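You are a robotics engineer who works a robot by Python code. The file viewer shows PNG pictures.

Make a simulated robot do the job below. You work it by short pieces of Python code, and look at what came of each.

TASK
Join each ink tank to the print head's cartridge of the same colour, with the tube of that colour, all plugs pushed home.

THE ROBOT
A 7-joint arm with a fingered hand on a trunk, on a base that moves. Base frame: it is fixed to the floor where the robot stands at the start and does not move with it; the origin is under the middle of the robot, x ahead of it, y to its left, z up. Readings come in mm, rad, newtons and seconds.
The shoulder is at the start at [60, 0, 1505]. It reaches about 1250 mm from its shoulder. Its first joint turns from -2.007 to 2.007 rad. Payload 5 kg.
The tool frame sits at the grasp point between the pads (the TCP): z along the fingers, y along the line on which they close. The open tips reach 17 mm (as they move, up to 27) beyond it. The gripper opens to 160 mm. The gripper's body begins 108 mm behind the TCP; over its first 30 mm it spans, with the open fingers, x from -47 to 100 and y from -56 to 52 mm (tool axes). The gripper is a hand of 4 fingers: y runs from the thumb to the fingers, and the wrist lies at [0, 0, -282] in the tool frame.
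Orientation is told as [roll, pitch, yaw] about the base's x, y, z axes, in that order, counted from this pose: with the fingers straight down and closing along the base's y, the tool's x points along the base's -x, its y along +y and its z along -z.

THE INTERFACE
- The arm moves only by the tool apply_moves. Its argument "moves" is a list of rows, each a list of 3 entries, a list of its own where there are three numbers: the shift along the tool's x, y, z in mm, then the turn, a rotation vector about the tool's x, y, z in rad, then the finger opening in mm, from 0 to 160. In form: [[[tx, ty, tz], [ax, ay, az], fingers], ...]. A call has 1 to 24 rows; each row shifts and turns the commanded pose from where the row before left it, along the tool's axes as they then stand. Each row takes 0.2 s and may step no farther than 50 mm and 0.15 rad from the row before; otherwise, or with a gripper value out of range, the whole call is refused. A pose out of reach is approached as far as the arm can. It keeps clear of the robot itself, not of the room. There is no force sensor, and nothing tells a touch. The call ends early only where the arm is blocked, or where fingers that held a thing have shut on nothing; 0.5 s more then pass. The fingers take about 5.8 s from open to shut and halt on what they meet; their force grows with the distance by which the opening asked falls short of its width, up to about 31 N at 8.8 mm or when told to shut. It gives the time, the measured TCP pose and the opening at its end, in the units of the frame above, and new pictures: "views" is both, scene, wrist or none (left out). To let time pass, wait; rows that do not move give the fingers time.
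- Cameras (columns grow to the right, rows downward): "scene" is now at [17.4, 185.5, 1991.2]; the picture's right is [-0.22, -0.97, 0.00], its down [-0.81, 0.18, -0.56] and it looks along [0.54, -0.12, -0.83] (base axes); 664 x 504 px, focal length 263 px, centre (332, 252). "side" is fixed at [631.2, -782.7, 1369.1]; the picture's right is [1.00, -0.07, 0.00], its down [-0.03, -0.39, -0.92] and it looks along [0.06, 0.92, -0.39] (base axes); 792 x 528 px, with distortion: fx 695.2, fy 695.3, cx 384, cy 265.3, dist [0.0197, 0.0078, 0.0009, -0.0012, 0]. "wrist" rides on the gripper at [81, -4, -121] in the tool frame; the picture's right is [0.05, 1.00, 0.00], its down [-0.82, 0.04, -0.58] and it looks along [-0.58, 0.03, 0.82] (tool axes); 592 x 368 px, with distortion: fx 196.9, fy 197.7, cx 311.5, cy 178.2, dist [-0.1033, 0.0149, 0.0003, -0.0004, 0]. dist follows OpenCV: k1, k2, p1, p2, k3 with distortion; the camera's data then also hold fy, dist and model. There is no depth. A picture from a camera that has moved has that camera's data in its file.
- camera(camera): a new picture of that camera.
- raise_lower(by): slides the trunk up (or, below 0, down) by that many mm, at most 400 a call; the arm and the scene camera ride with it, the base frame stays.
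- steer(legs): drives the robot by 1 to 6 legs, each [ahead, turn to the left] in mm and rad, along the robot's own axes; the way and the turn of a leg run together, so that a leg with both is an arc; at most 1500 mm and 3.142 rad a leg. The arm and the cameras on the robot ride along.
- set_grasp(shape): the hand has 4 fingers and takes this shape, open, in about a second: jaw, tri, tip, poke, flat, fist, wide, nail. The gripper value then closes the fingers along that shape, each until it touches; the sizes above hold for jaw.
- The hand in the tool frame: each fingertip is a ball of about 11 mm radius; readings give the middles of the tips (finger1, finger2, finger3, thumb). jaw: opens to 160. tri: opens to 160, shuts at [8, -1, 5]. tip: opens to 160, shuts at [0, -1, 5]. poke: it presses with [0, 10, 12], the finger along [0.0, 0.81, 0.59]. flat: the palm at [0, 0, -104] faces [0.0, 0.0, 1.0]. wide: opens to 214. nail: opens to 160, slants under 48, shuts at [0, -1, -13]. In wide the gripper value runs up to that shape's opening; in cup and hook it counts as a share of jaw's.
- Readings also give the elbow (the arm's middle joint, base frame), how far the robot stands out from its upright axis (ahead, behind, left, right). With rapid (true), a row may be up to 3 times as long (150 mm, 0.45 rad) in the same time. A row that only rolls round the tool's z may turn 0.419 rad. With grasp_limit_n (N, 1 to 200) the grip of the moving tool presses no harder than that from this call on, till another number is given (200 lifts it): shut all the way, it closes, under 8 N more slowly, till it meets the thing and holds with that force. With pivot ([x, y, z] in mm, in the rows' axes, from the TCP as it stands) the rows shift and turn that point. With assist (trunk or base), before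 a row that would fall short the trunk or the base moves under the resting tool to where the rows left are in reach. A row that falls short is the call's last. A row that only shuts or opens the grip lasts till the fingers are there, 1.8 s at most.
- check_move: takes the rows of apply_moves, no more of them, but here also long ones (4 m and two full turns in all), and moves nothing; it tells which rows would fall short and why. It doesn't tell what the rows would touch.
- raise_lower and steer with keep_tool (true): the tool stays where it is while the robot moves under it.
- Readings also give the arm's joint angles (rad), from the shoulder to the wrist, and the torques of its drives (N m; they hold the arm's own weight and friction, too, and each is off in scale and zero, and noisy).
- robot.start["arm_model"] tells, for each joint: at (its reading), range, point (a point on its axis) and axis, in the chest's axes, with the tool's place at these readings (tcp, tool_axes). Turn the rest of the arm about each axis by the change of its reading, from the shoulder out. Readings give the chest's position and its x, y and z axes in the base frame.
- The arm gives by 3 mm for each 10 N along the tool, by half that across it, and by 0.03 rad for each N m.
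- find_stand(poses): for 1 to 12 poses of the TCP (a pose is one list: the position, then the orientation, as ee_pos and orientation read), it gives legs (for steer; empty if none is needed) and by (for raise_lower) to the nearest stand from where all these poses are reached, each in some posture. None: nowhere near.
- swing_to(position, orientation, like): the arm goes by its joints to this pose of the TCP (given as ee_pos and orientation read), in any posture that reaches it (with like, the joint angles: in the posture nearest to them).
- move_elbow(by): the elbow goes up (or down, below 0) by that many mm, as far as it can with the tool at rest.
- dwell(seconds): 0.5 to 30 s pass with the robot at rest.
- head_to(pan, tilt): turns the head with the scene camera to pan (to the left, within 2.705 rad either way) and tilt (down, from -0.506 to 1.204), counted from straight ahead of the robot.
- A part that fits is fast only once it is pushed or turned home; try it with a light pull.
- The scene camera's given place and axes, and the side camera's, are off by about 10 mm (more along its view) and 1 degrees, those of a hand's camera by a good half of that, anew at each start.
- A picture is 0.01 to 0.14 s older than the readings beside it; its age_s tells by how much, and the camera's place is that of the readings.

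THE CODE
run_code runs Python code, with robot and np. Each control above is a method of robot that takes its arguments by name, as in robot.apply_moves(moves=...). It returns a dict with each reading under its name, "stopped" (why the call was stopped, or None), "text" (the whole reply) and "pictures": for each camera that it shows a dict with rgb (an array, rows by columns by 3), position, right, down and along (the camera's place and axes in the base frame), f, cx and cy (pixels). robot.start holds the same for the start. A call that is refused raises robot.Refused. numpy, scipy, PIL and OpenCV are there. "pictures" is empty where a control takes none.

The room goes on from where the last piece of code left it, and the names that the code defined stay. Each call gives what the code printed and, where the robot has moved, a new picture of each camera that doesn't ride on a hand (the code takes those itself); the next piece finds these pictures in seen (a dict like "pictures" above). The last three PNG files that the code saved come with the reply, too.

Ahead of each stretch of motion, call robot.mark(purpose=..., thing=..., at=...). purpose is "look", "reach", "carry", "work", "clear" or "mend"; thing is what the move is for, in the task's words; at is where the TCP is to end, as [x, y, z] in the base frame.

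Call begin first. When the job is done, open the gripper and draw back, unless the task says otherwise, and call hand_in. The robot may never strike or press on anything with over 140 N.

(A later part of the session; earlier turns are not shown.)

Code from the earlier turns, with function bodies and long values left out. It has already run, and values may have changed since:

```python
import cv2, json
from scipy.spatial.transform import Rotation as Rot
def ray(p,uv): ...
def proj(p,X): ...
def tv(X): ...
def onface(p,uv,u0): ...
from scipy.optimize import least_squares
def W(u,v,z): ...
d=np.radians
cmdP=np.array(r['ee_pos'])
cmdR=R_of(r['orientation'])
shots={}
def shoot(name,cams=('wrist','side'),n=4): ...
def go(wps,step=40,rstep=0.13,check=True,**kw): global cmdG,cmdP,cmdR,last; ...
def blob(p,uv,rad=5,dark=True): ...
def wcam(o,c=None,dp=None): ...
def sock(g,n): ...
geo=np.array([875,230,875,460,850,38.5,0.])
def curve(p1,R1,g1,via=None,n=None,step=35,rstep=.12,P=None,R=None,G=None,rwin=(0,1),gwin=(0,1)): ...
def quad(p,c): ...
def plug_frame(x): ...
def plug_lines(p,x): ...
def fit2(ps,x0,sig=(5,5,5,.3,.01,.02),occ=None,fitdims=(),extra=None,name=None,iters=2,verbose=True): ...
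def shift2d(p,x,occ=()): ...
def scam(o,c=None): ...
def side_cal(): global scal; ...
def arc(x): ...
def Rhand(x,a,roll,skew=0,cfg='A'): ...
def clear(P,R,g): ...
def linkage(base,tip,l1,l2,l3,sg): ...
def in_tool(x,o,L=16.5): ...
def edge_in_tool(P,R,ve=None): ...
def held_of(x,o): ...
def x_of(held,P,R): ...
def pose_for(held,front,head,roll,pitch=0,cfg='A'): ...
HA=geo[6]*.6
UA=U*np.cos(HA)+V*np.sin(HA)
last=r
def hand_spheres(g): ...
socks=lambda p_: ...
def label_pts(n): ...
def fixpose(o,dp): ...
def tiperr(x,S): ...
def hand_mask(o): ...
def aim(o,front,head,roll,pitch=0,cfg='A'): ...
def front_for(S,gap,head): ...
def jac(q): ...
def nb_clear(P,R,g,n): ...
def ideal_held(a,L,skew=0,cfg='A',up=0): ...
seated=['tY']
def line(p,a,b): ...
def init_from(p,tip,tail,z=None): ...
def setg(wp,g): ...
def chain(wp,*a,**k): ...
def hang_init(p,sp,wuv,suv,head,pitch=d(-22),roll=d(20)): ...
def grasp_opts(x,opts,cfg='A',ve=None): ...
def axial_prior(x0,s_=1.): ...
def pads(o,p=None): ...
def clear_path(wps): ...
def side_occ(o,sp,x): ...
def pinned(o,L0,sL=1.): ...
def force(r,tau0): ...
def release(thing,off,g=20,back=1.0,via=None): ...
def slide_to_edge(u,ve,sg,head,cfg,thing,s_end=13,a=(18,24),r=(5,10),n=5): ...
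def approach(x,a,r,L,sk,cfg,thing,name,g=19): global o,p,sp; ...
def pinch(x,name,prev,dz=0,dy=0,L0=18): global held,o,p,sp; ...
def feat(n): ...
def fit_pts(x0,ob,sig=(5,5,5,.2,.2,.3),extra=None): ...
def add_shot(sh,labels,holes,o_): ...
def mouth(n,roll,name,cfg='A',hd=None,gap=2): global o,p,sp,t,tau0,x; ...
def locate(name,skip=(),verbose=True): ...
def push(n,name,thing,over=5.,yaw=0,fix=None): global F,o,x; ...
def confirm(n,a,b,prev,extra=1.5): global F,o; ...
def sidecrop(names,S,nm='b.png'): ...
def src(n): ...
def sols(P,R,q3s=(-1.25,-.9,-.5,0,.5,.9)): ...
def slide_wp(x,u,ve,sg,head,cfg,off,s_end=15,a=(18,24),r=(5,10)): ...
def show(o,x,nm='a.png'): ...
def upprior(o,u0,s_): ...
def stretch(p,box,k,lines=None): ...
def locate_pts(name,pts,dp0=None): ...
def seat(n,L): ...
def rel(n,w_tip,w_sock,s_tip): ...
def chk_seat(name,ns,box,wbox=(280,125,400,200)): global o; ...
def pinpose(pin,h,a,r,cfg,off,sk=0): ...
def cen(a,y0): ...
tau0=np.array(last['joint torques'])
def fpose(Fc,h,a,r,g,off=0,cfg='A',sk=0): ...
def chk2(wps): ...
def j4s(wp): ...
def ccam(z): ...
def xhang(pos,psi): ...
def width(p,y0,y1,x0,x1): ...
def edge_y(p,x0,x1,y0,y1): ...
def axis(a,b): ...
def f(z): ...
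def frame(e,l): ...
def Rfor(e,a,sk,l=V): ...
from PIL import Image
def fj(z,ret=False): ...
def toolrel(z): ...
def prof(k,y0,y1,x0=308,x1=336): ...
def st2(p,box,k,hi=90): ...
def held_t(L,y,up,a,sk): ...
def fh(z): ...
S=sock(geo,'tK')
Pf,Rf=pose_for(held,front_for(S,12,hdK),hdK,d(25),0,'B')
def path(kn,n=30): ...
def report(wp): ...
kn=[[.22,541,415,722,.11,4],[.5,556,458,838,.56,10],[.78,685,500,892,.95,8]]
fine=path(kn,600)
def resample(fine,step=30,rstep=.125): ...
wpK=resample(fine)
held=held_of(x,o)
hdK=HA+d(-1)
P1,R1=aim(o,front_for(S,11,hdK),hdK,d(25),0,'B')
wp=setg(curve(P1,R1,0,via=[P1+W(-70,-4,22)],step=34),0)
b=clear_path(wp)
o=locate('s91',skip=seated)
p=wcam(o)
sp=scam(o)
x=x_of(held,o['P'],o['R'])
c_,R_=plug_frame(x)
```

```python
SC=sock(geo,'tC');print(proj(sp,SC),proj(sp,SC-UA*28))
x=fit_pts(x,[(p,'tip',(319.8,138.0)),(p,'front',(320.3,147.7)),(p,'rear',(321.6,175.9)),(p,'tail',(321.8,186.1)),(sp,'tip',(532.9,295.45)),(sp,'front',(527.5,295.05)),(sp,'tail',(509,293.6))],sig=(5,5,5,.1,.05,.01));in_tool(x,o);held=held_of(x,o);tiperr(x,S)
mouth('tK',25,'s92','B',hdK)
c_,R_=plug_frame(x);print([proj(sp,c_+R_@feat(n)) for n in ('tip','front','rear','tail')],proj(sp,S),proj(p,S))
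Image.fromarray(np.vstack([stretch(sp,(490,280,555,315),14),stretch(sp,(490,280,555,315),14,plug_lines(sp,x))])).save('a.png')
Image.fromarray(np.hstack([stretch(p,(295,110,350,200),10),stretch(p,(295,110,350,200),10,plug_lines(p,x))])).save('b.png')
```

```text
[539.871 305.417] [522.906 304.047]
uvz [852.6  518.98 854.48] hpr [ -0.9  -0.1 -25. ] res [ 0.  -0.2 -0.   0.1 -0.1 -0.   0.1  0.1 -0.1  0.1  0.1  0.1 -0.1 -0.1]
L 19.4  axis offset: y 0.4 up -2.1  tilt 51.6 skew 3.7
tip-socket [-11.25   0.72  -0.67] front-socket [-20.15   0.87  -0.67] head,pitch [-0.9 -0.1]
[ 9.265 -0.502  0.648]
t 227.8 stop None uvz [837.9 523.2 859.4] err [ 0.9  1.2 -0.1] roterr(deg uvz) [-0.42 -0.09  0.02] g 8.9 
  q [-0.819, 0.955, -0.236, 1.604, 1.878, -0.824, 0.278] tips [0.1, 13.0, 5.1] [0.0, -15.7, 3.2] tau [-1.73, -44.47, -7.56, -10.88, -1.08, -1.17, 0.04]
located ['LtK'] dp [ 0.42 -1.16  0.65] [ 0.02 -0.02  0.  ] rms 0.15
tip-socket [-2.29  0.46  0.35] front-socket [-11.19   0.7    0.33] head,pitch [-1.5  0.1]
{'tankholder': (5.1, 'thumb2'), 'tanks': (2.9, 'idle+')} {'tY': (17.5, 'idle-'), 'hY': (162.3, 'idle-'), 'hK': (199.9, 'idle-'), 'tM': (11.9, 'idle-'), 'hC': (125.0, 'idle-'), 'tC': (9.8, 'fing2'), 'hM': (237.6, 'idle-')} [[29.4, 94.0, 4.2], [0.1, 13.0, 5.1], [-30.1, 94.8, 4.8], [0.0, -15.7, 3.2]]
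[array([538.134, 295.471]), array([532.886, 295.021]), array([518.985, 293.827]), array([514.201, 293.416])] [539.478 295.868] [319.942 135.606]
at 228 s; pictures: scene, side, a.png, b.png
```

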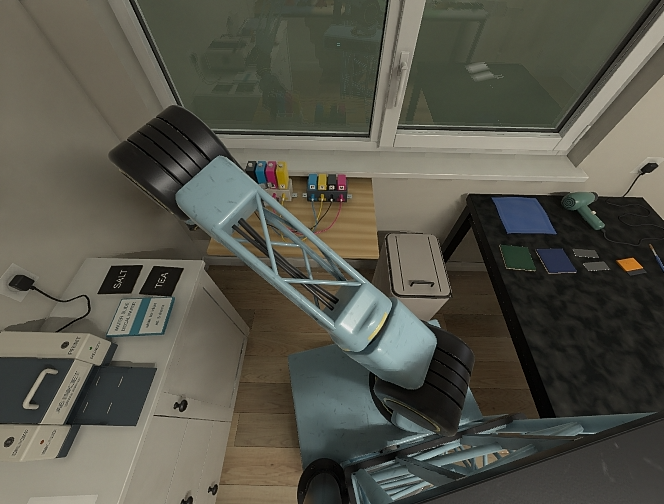

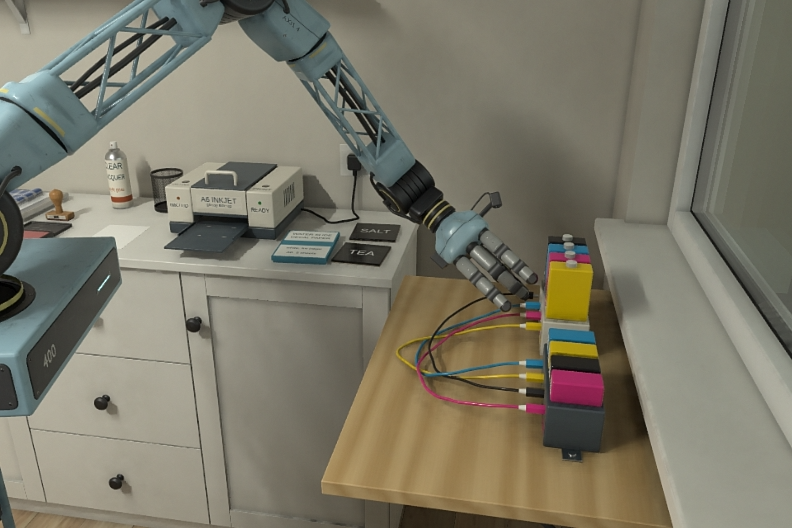

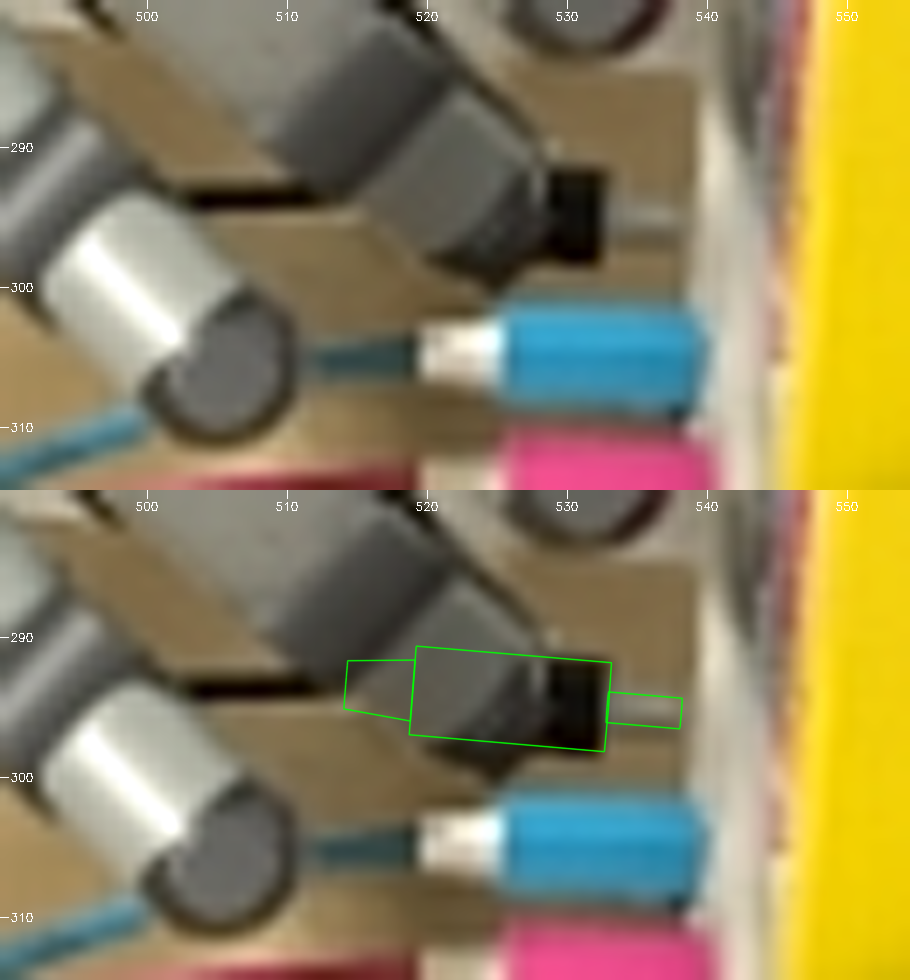

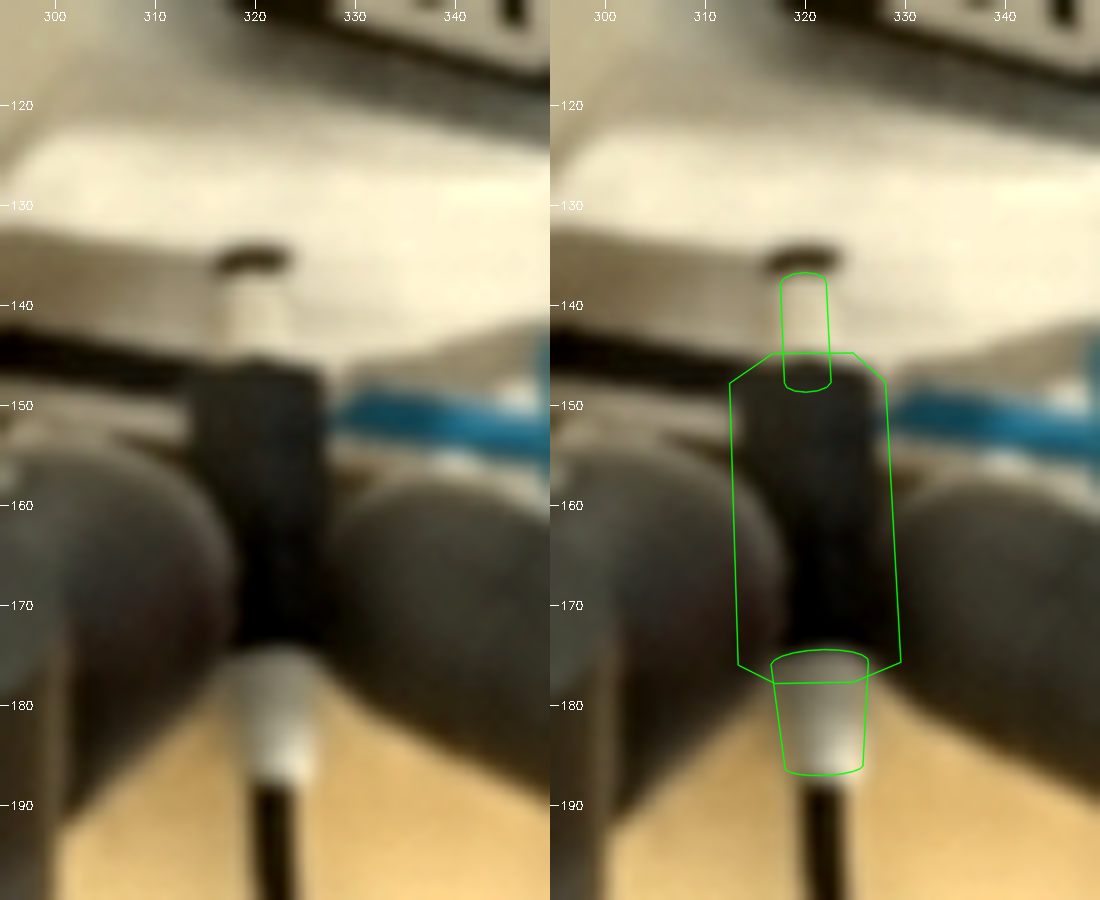

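```python
push('tK','s93',"black tube's plug into the black ink tank",over=5.,yaw=-1.)
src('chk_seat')
chk_seat('s93',['tK','tC','tM','tY'],(505,275,552,332))
```

```text
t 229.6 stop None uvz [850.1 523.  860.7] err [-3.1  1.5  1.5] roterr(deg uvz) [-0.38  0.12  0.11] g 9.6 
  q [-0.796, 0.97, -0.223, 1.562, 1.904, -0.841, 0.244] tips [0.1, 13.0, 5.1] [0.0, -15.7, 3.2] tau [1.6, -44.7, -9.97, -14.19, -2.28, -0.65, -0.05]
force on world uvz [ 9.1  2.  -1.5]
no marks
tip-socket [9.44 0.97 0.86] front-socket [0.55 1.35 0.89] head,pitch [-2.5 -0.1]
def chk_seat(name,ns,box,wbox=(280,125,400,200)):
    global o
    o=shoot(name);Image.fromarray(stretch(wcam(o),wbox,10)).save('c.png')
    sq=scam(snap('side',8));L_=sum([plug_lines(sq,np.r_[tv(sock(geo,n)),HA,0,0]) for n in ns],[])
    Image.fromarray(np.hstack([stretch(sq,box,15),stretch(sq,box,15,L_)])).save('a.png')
at 230 s; pictures: scene, side, b.png, c.png, a.png
```

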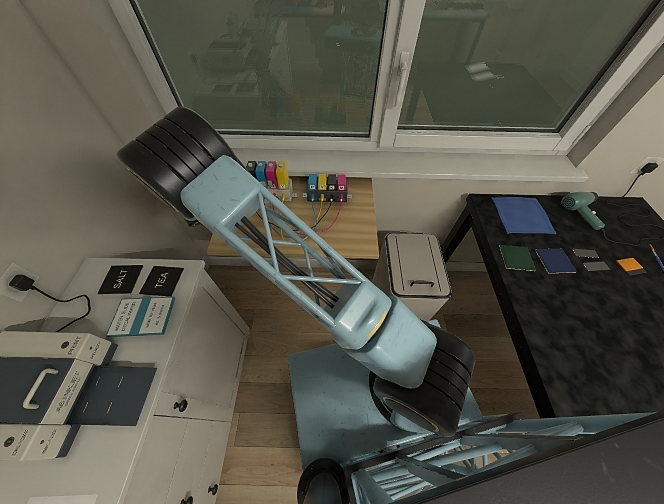

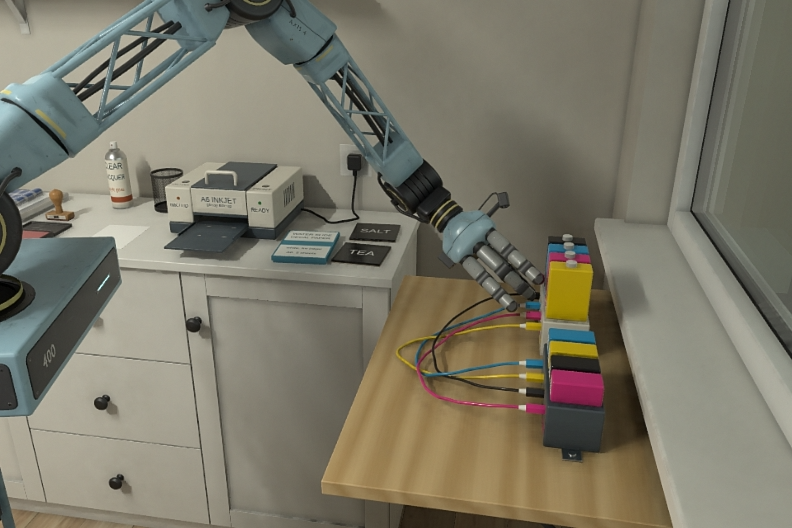

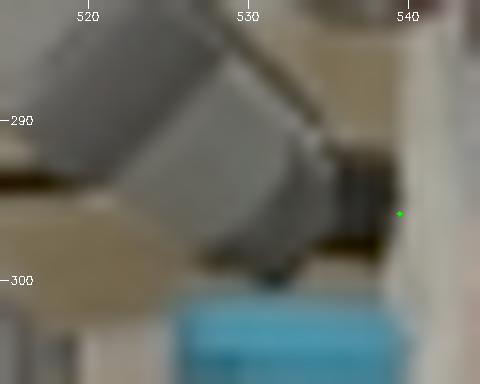

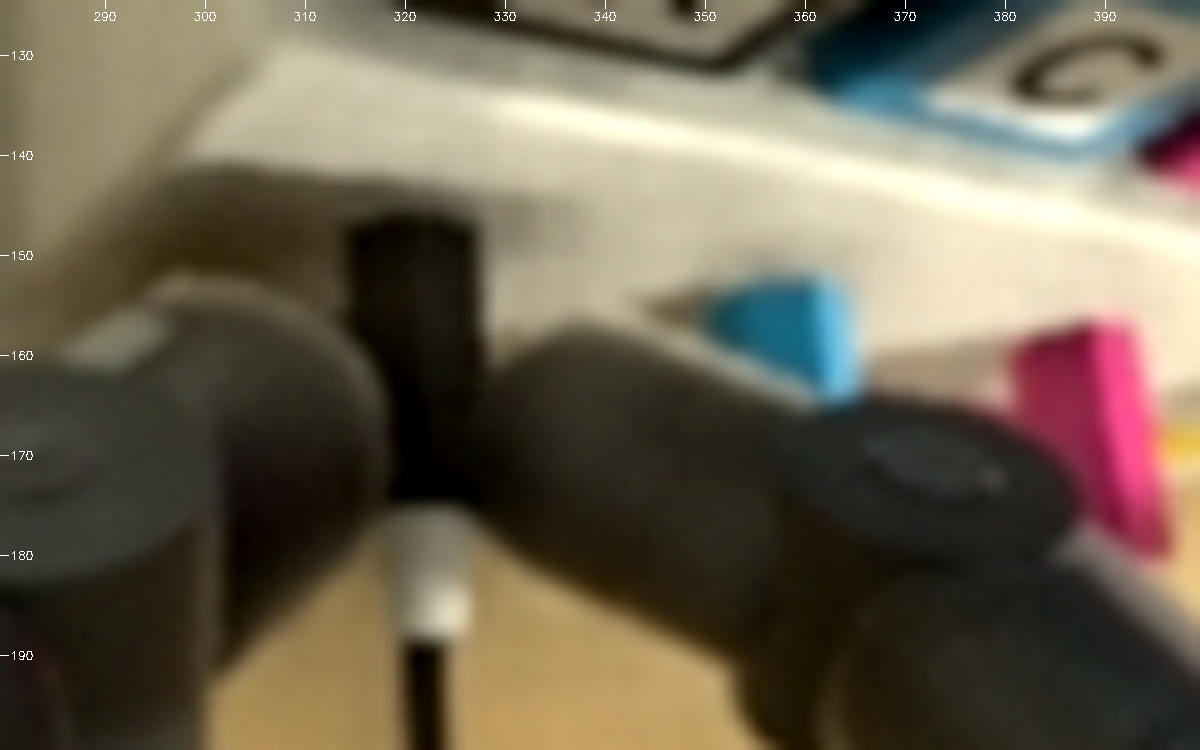

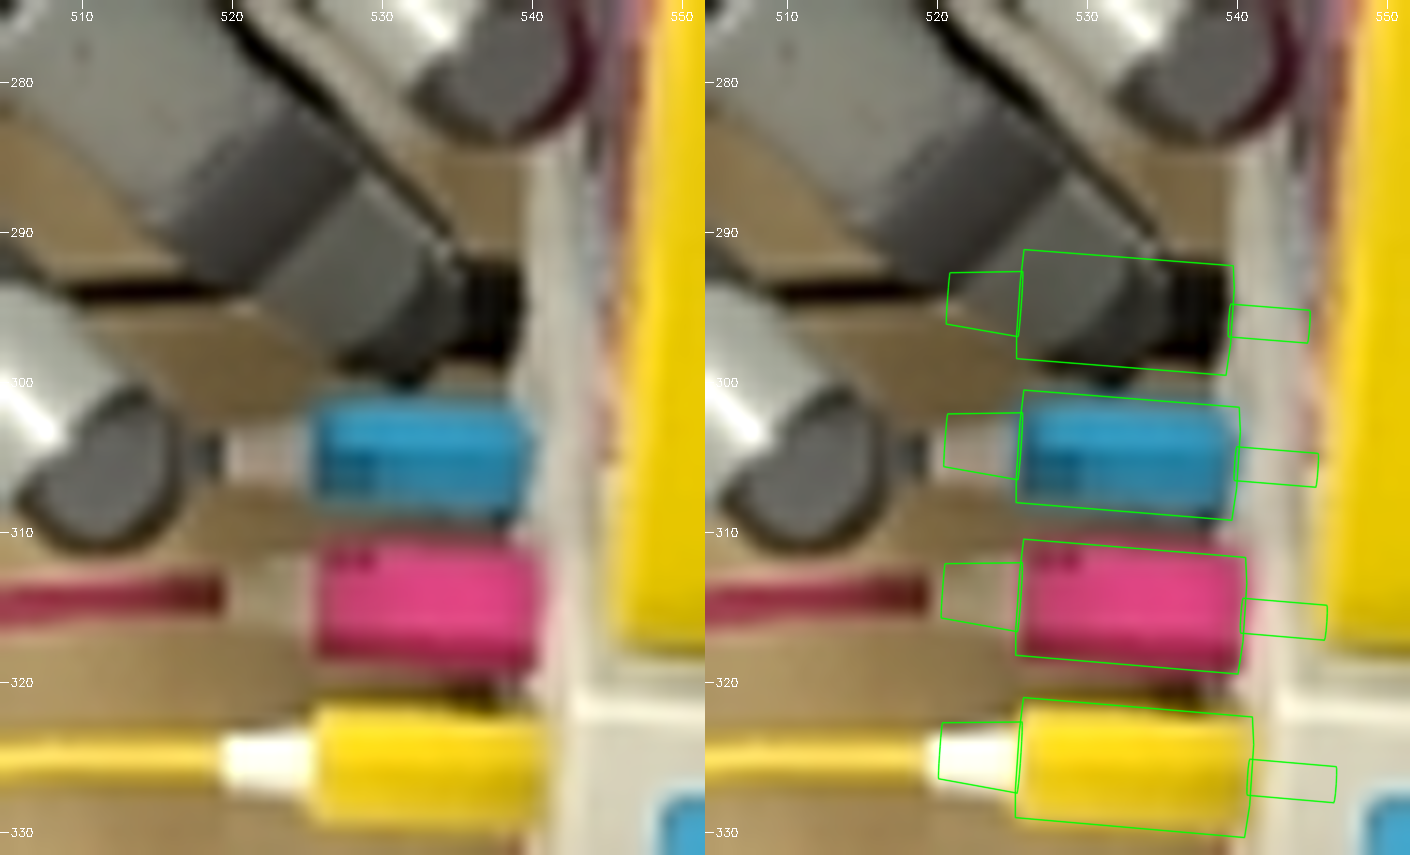

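```python
robot.mark(purpose='work',thing="black tube's plug in the black ink tank: press home, light pull",at=[float(v) for v in cmdP-UA*6.5])
go([(cmdP+UA*1.8,None,0)]);force(last,tau0);shoot('s94')
go([(cmdP-UA*7.6,None,0,3)]);force(last,tau0);shoot('s95')
ims=[stretch(wcam(shots[k]),(300,128,400,195),7) for k in ('s93','s94','s95')]
ims2=[stretch(scam(shots[k]),(508,278,552,312),14)[:469] for k in ('s93','s94','s95')]
Image.fromarray(np.vstack([np.hstack([a,b]) for a,b in zip(ims,ims2)])).save('a.png')
for k in ('s93','s94','s95'):
    pp=wcam(shots[k]);a_=edge_y(pp,320,324,184,193);c_=edge_y(pp,355,360,148,158);m_=edge_y(pp,320,324,171,180);print(k,'tail %.2f rear %.2f cyanfront %.2f  diff %.2f %.2f'%(a_,m_,c_,a_-c_,m_-c_))
```

```text
t 229.9 stop None uvz [850.8 522.7 859.9] err [-4.2  1.1  0.7] roterr(deg uvz) [-0.38  0.12  0.11] g 9.7 
  q [-0.796, 0.97, -0.223, 1.56, 1.902, -0.841, 0.243] tips [-0.8, 14.1, 4.5] [0.0, -15.7, 3.2] tau [2.06, -45.53, -10.56, -14.83, -2.52, -0.51, 0.01]
force on world uvz [10.7  2.6 -1.4]
t 230.7 stop None uvz [848.8 522.1 860. ] err [1.4 0.5 0.8] roterr(deg uvz) [-0.34  0.01  0.17] g 9.6 
  q [-0.799, 0.969, -0.225, 1.571, 1.895, -0.838, 0.255] tips [0.1, 13.2, 5.2] [0.0, -15.7, 3.2] tau [-1.92, -43.92, -7.2, -9.41, -0.41, -1.22, -0.01]
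force on world uvz [-2.5 -1.3 -0.8]
s93 tail 188.42 rear 175.24 cyanfront 151.77  diff 36.65 23.48
s94 tail 188.51 rear 175.38 cyanfront 152.45  diff 36.06 22.94
s95 tail 187.93 rear 174.68 cyanfront 151.92  diff 36.01 22.76
at 231 s; pictures: scene, side, a.png
```

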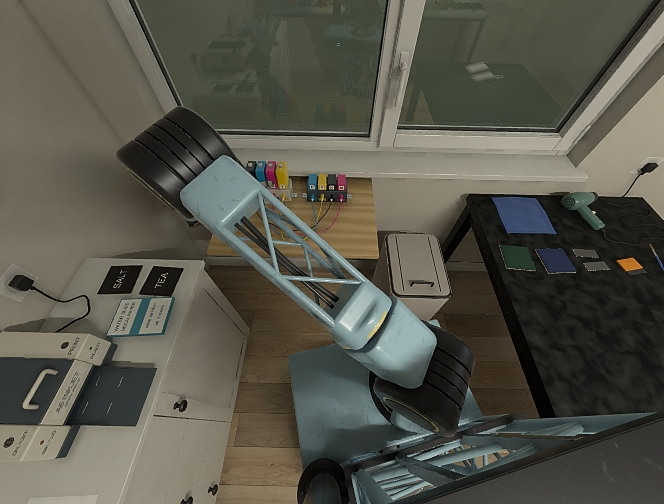

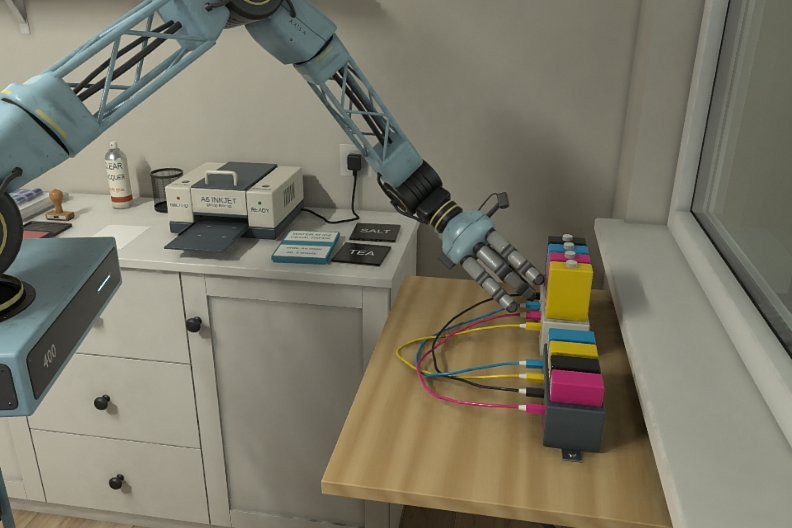

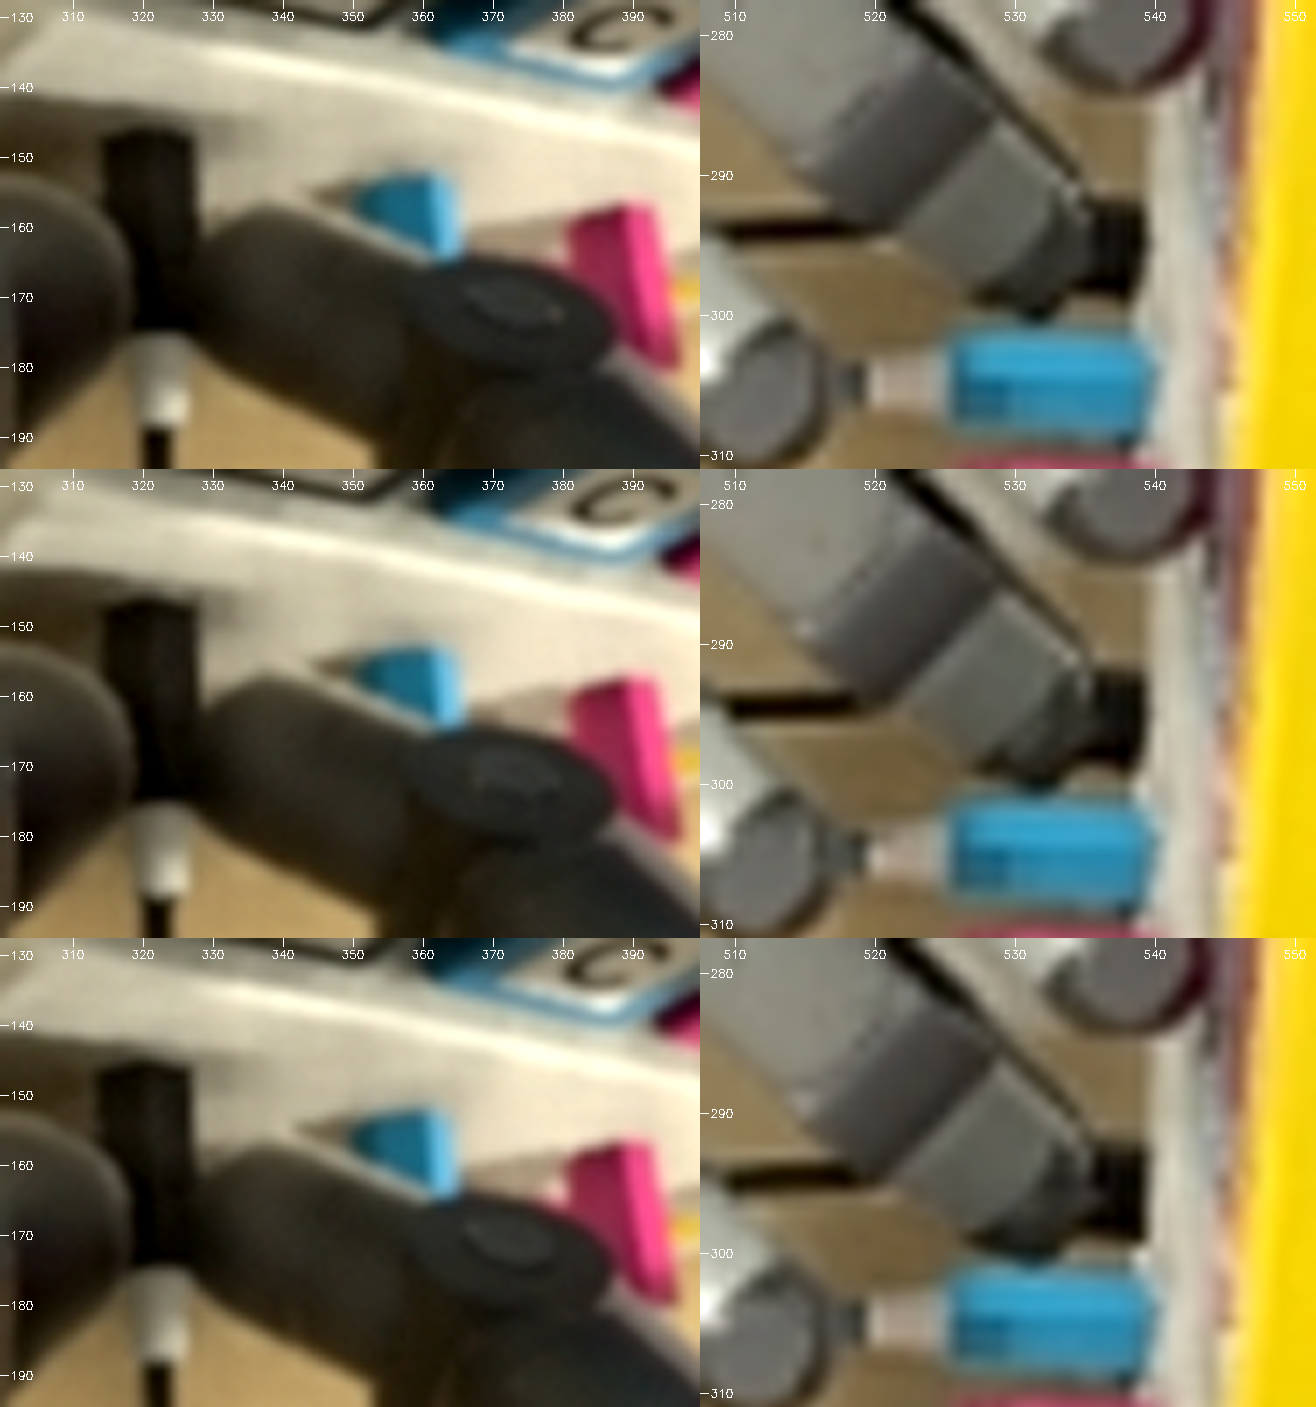

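```python
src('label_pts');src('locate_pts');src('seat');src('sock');print(geo)
ims=[stretch(wcam(shots[k]),(270,85,430,195),5) for k in ('s91','s92','s93','s95')]
Image.fromarray(np.vstack([np.hstack(ims[:2]),np.hstack(ims[2:])])).save('a.png')
```

```text
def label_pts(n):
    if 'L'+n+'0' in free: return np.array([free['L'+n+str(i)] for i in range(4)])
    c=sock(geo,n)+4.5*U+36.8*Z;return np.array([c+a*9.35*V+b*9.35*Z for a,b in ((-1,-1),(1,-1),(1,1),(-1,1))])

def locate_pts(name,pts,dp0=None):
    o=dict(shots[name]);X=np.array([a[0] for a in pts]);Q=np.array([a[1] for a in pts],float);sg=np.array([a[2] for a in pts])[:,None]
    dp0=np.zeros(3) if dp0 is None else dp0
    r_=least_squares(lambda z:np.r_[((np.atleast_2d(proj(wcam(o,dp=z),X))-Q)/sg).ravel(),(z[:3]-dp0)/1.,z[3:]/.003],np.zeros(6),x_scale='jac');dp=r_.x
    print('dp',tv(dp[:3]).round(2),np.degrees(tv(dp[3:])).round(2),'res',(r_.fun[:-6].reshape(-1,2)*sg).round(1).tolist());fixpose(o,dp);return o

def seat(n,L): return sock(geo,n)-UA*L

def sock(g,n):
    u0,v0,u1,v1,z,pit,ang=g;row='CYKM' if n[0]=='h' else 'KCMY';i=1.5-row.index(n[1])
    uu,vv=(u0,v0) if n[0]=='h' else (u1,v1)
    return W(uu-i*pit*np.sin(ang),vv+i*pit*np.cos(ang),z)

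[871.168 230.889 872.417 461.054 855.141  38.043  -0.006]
at 231 s; pictures: a.png
```

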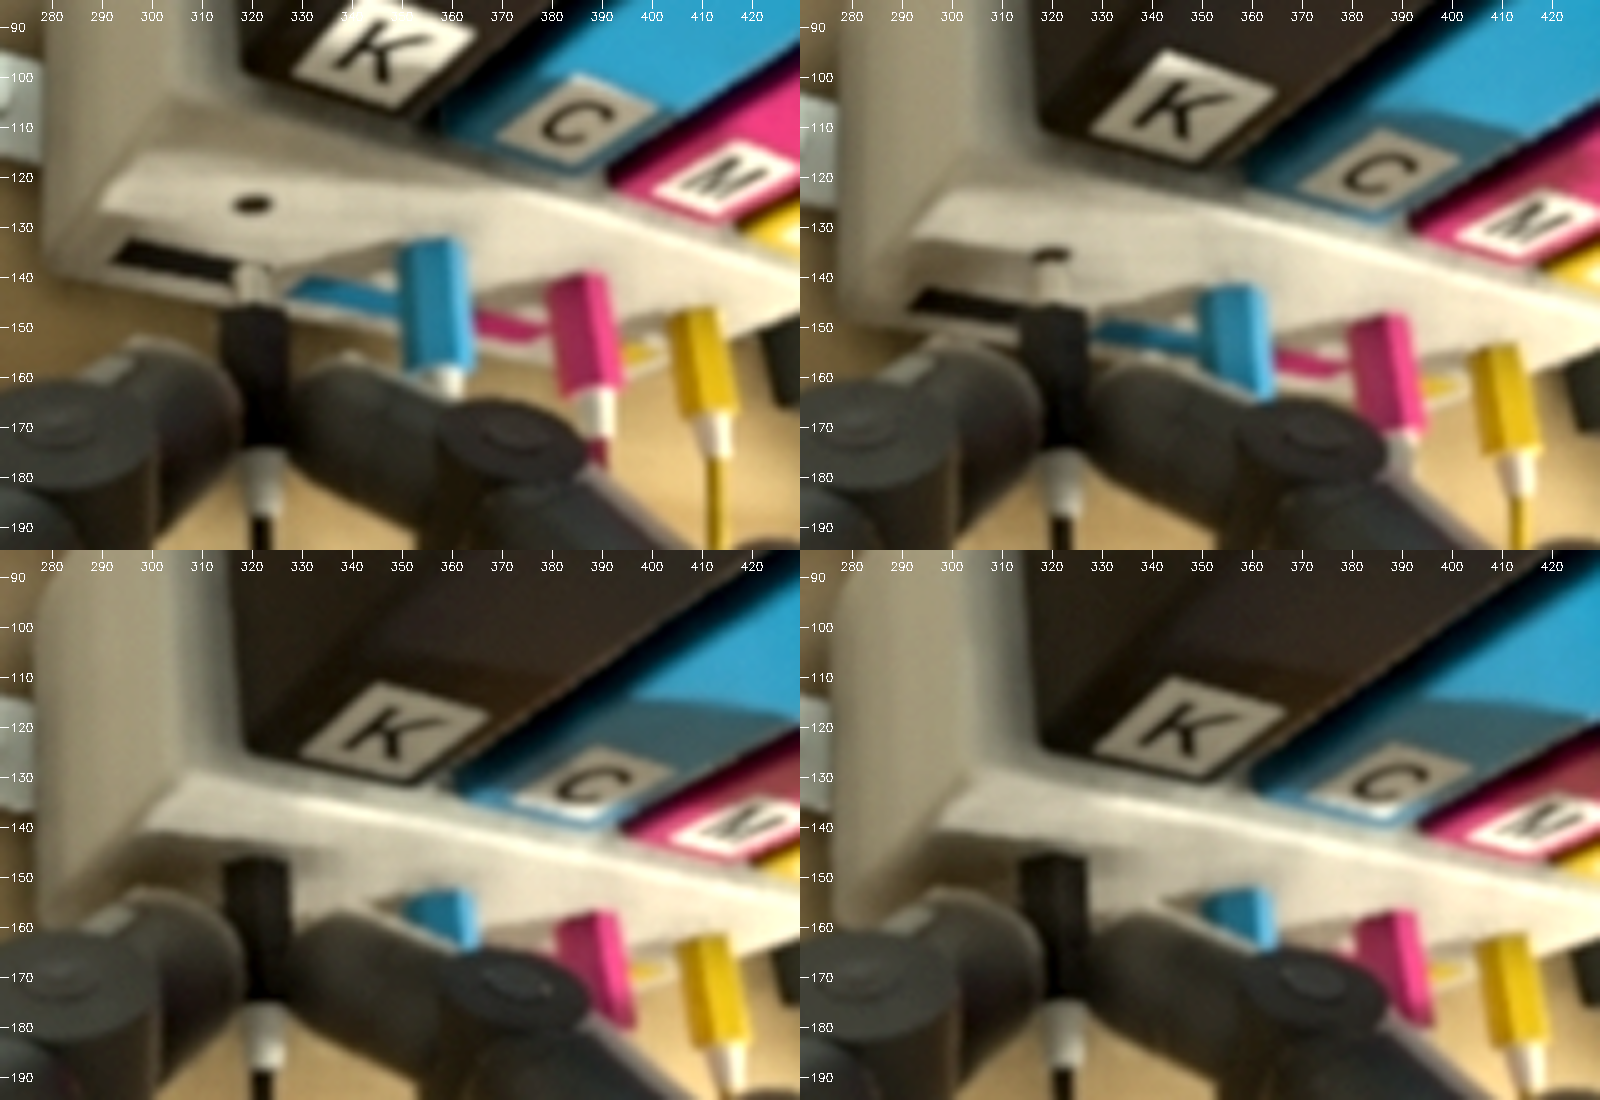

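```python
o91=locate('s91',skip=seated);p91=wcam(o91)
def ey(pp,xc,yc,ch,w=2,h=4):
    xs=np.arange(-w,w+.1,.5)+xc;ys=np.arange(-h,h+.01,.25)+yc
    im=pp['rgb'].astype(np.float32)**2.2
    g=cv2.remap(im[:,:,ch],*[a.astype(np.float32) for a in np.meshgrid(xs,ys)],cv2.INTER_CUBIC).mean(1)
    dg=np.abs(np.diff(g));dg=np.clip(dg-.3*dg.max(),0,None);return ((ys[1:]+ys[:-1])/2*dg).sum()/dg.sum()
ref={}
for n,uv,ch in (('tC',(356,132),0),('tM',(386,139.3),1),('tY',(409,146.2),2)):
    y=ey(p91,*uv,ch);y=ey(p91,uv[0],y,ch);ref[n]=(W(*onface(p91,(uv[0],y),tv(sock(geo,n))[0])) if False else None,ch,(uv[0],y))
    r_=ray(p91,(uv[0],y));r_=r_[1] if isinstance(r_,tuple) else r_;C_=np.array(p91['position']);X=C_+r_*((sock(geo,n)-C_)@UA)/(r_@UA);ref[n]=(X,ch);print(n,y,tv(X-sock(geo,n)))
print('socket',blob(p91,proj(p91,S)),proj(p91,S))
t91=ey(p91,321.8,187.7,1,1);r91=ey(p91,321.8,174.6,1,1);print(t91,r91)
for k in ('s92','s93','s94','s95'):
    dp=np.zeros(6);ok=dict(shots[k])
    for it in range(3):
        pp=wcam(ok,dp=dp);ob=[]
        for n,(X,ch) in ref.items():
            uv=proj(pp,X);ob.append((X,ey(pp,*uv,ch)))
        Lq=quad(pp,np.atleast_2d(proj(pp,label_pts('tK'))))
        r_=least_squares(lambda z:np.r_[[(proj(wcam(ok,dp=z),X)[1]-y)/.15 for X,y in ob],((proj(wcam(ok,dp=z),label_pts('tK'))-Lq)/.4).ravel(),z[:3]/1.,z[3:]/.003],dp,x_scale='jac');dp=r_.x
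    pp=wcam(ok,dp=dp);Pk=ok['P']+dp[:3];Rk=Rot.from_rotvec(dp[3:]).as_matrix()@ok['R']
    slip=((ey(pp,322,188,1,1)-t91)+(ey(pp,322,175,1,1)-r91))/2/1.3
    print(k,'dp',tv(dp[:3]).round(2),'res',(r_.fun[:3]*.15).round(2),'socket px',proj(pp,S).round(2),'front-sock',tv(Pk+Rk@held[0]-S).round(2),'slip %.2f'%slip)
```

```text
located ['tK', 'LtK'] dp [ 1.06 -0.11  0.11] [-0.02 -0.01  0.  ] rms 0.11
tC 131.69229205294698 [0.016 3.002 3.908]
tM 138.57380034222814 [0.022 4.176 5.474]
tY 145.42659142345173 [0.027 5.167 4.49 ]
socket [320.093 125.536] [320.266 125.552]
187.18508491642 174.7093088523303
s92 dp [ 0.64 -1.41  0.45] res [ 0.   -0.02 -0.07] socket px [319.89 135.74] front-sock [-10.96   0.51   0.16] slip 0.12
s93 dp [-0.24 -1.   -0.1 ] res [ 0.52 -0.01 -0.18] socket px [320.19 148.48] front-sock [0.29 0.32 0.75] slip 0.65
s94 dp [ 0.18 -1.2  -0.2 ] res [ 0.31  0.02 -0.07] socket px [320.21 149.28] front-sock [ 1.42 -0.26 -0.13] slip 0.81
s95 dp [ 1.31 -1.29 -0.08] res [ 0.25  0.05 -0.1 ] socket px [319.27 148.32] front-sock [ 0.56 -0.91  0.14] slip 0.28
at 231 s; pictures: none, as the robot has not moved
```

```python
p95=pp
def lum(pp):
    q=dict(pp);g=pp['rgb'].astype(np.float32)@np.array([.299,.587,.114],np.float32);q['rgb']=np.dstack([g]*3);return q
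def Lof(pp,n,L0,r):
    S_=sock(geo,n);C_=np.array(pp['position']);w=C_-S_;w-=UA*(w@UA);w/=np.linalg.norm(w);L=L0
    for it in range(3):
        uv=proj(pp,S_-UA*L+w*r);y=ey(lum(pp),*uv,0,1,3);k=proj(pp,S_-UA*(L+1)+w*r)[1]-uv[1];L+=(y-uv[1])/k
    return round(L,2)
for nm,pp_,ns in (('s91',p91,('tC','tM','tY')),('s95',p95,('tK','tC','tM','tY'))):
    for n in ns: print(nm,n,'front',Lof(pp_,n,0,5.9),'rear',Lof(pp_,n,23.7,3.8),'tail',Lof(pp_,n,33.3,2))
for k in ('s92','s93','s94','s95'):
    g=shots[k]['side']['rgb'][293:298,528:545].astype(float).mean(2).mean(0);print(k,g.round(0))
```

```text
s91 tC front 0.62 rear 24.75 tail 29.7
s91 tM front -0.44 rear 23.32 tail 32.86
s91 tY front -0.26 rear 24.61 tail 33.26
s95 tK front -2.86 rear 23.54 tail 32.65
s95 tC front 0.32 rear 22.51 tail 37.87
s95 tM front -0.14 rear 24.67 tail 35.54
s95 tY front -0.05 rear 26.29 tail 33.88
s92 [ 35.  12.  11.  11.  12.  53.  66.  66.  67.  68.  66.  82. 117. 122. 117. 109.  99.]
s93 [ 53.  52.  50.  45.  37.  28.  33.  32.  13.  13.  10.  26. 103. 120. 121. 115. 105.]
s94 [ 53.  51.  50.  49.  42.  29.  30.  34.  15.  14.  11.  21. 100. 120. 121. 115. 105.]
s95 [ 53.  53.  51.  49.  39.  27.  30.  36.  14.  12.  10.  20.  98. 127. 122. 114. 105.]
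at 231 s; pictures: none, as the robot has not moved
```

```python
P0=cmdP+UA*1.2
w0=[(P0,cmdR,0)]+chain([(P0,cmdR,17.5)],P0+W(-36,15,48),cmdR,17.5,via=[P0+W(-11,8,20)],step=20)
Pe=P0+W(-170,10,170)
w1=[(P0,cmdR,0)]+chain([(P0,cmdR,17.5)],Pe,cmdR,70,via=[P0+W(-6,9,14),P0+W(-45,24,80)],step=36,gwin=(.42,1))
for w_ in w1: print(tv(w_[0]).round(0),round(w_[2],1))
b=clear_path(w1);chk2(w1[2:]);print(j4s(w1)[-1])
print([nb_clear(w_[0],w_[1],w_[2],'tK') for w_ in w1])
```

```text
[849. 522. 859.] 0
[849. 522. 859.] 17.5
[847. 523. 862.] 17.5
[844. 526. 868.] 17.5
[838. 528. 877.] 17.5
[829. 531. 890.] 17.5
[816. 534. 906.] 19.7
[799. 536. 926.] 29.8
[777. 537. 948.] 39.7
[752. 537. 971.] 49.0
[726. 536. 993.] 57.4
[ 700.  534. 1013.] 64.5
[ 679.  532. 1029.] 70.0
{'tankholder': (5.3, 'thumb2', '2/38'), 'tanks': (5.0, 'idle+', '1/38'), 'table': (19.0, 'thumb2', '2/38'), 'tab': (29.5, 'thumb2', '2/38'), 'tY': (16.5, 'idle-', '1/38'), 'tM': (10.5, 'idle-', '1/38'), 'tC': (6.5, 'fing2', '2/38')}
11 every row is in reach
fingertips at the last pose, as now bent (base frame): [[783.0, 267.0, 1089.0], [790.0, 332.0, 1032.0], [743.0, 260.0, 1045.0], [798.0, 357.0, 1021.0]]
[-1.029  0.598 -0.225  1.834  2.043 -1.029  0.182]
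[(-2.9, 'fing2'), (1.8, 'fing2'), (2.2, 'fing2'), (5.0, 'fing2'), (12.0, 'thumb2'), (23.1, 'thumb2'), (37.6, 'thumb2'), (55.4, 'thumb2'), (77.0, 'thumb2'), (103.7, 'thumb2'), (132.5, 'thumb2'), (160.5, 'thumb2'), (184.3, 'thumb2')]
at 231 s; pictures: scene, side
```

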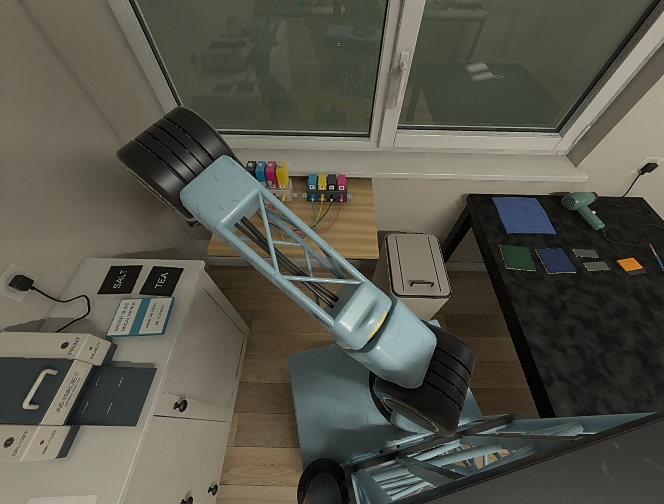

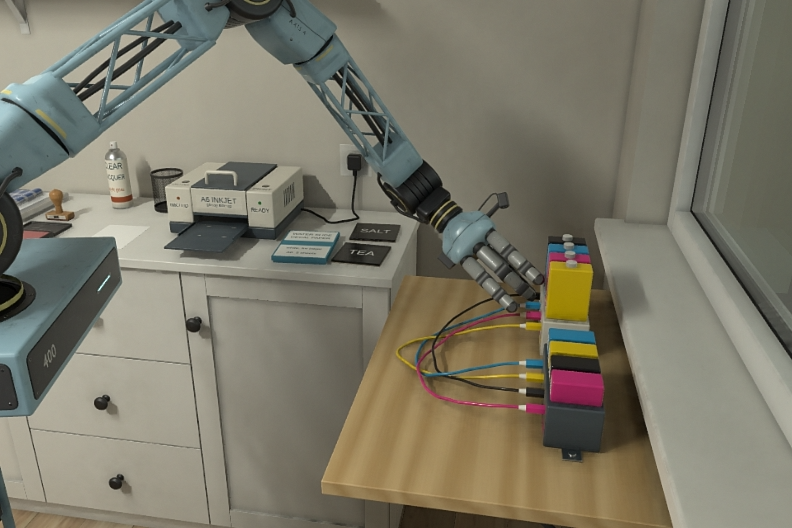

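```python
robot.mark(purpose='clear',thing="black tube's plug in the black ink tank",at=[float(v) for v in Pe])
go(w1);seated.append('tK')
shoot('s96',n=8);o=shots['s96'];p=wcam(o);sq=scam(o)
Image.fromarray(stretch(sq,(385,225,615,465),5)).save('a.png')
L_=sum([plug_lines(sq,np.r_[tv(sock(geo,n)),HA,0,0]) for n in seated],[])
Image.fromarray(np.hstack([stretch(sq,(500,283,556,420),9),stretch(sq,(500,283,556,420),9,L_)])).save('b.png')
Image.fromarray(p['rgb'].astype(np.uint8)).resize((1480,920),Image.BICUBIC).save('c.png')
```

```text
t 234.6 stop None uvz [ 677.9  533.4 1028.7] err [-0.7  1.9 -0.5] roterr(deg uvz) [-0.34  0.01  0.28] g 56.6 
  q [-0.979, 0.597, -0.155, 1.829, 2.011, -1.061, 0.192] tips [-0.1, 38.7, 5.7] [-0.1, -40.7, 4.5] tau [-1.27, -36.09, -5.41, -12.71, -1.23, -1.16, 0.03]
at 235 s; pictures: scene, side, a.png, b.png, c.png
```

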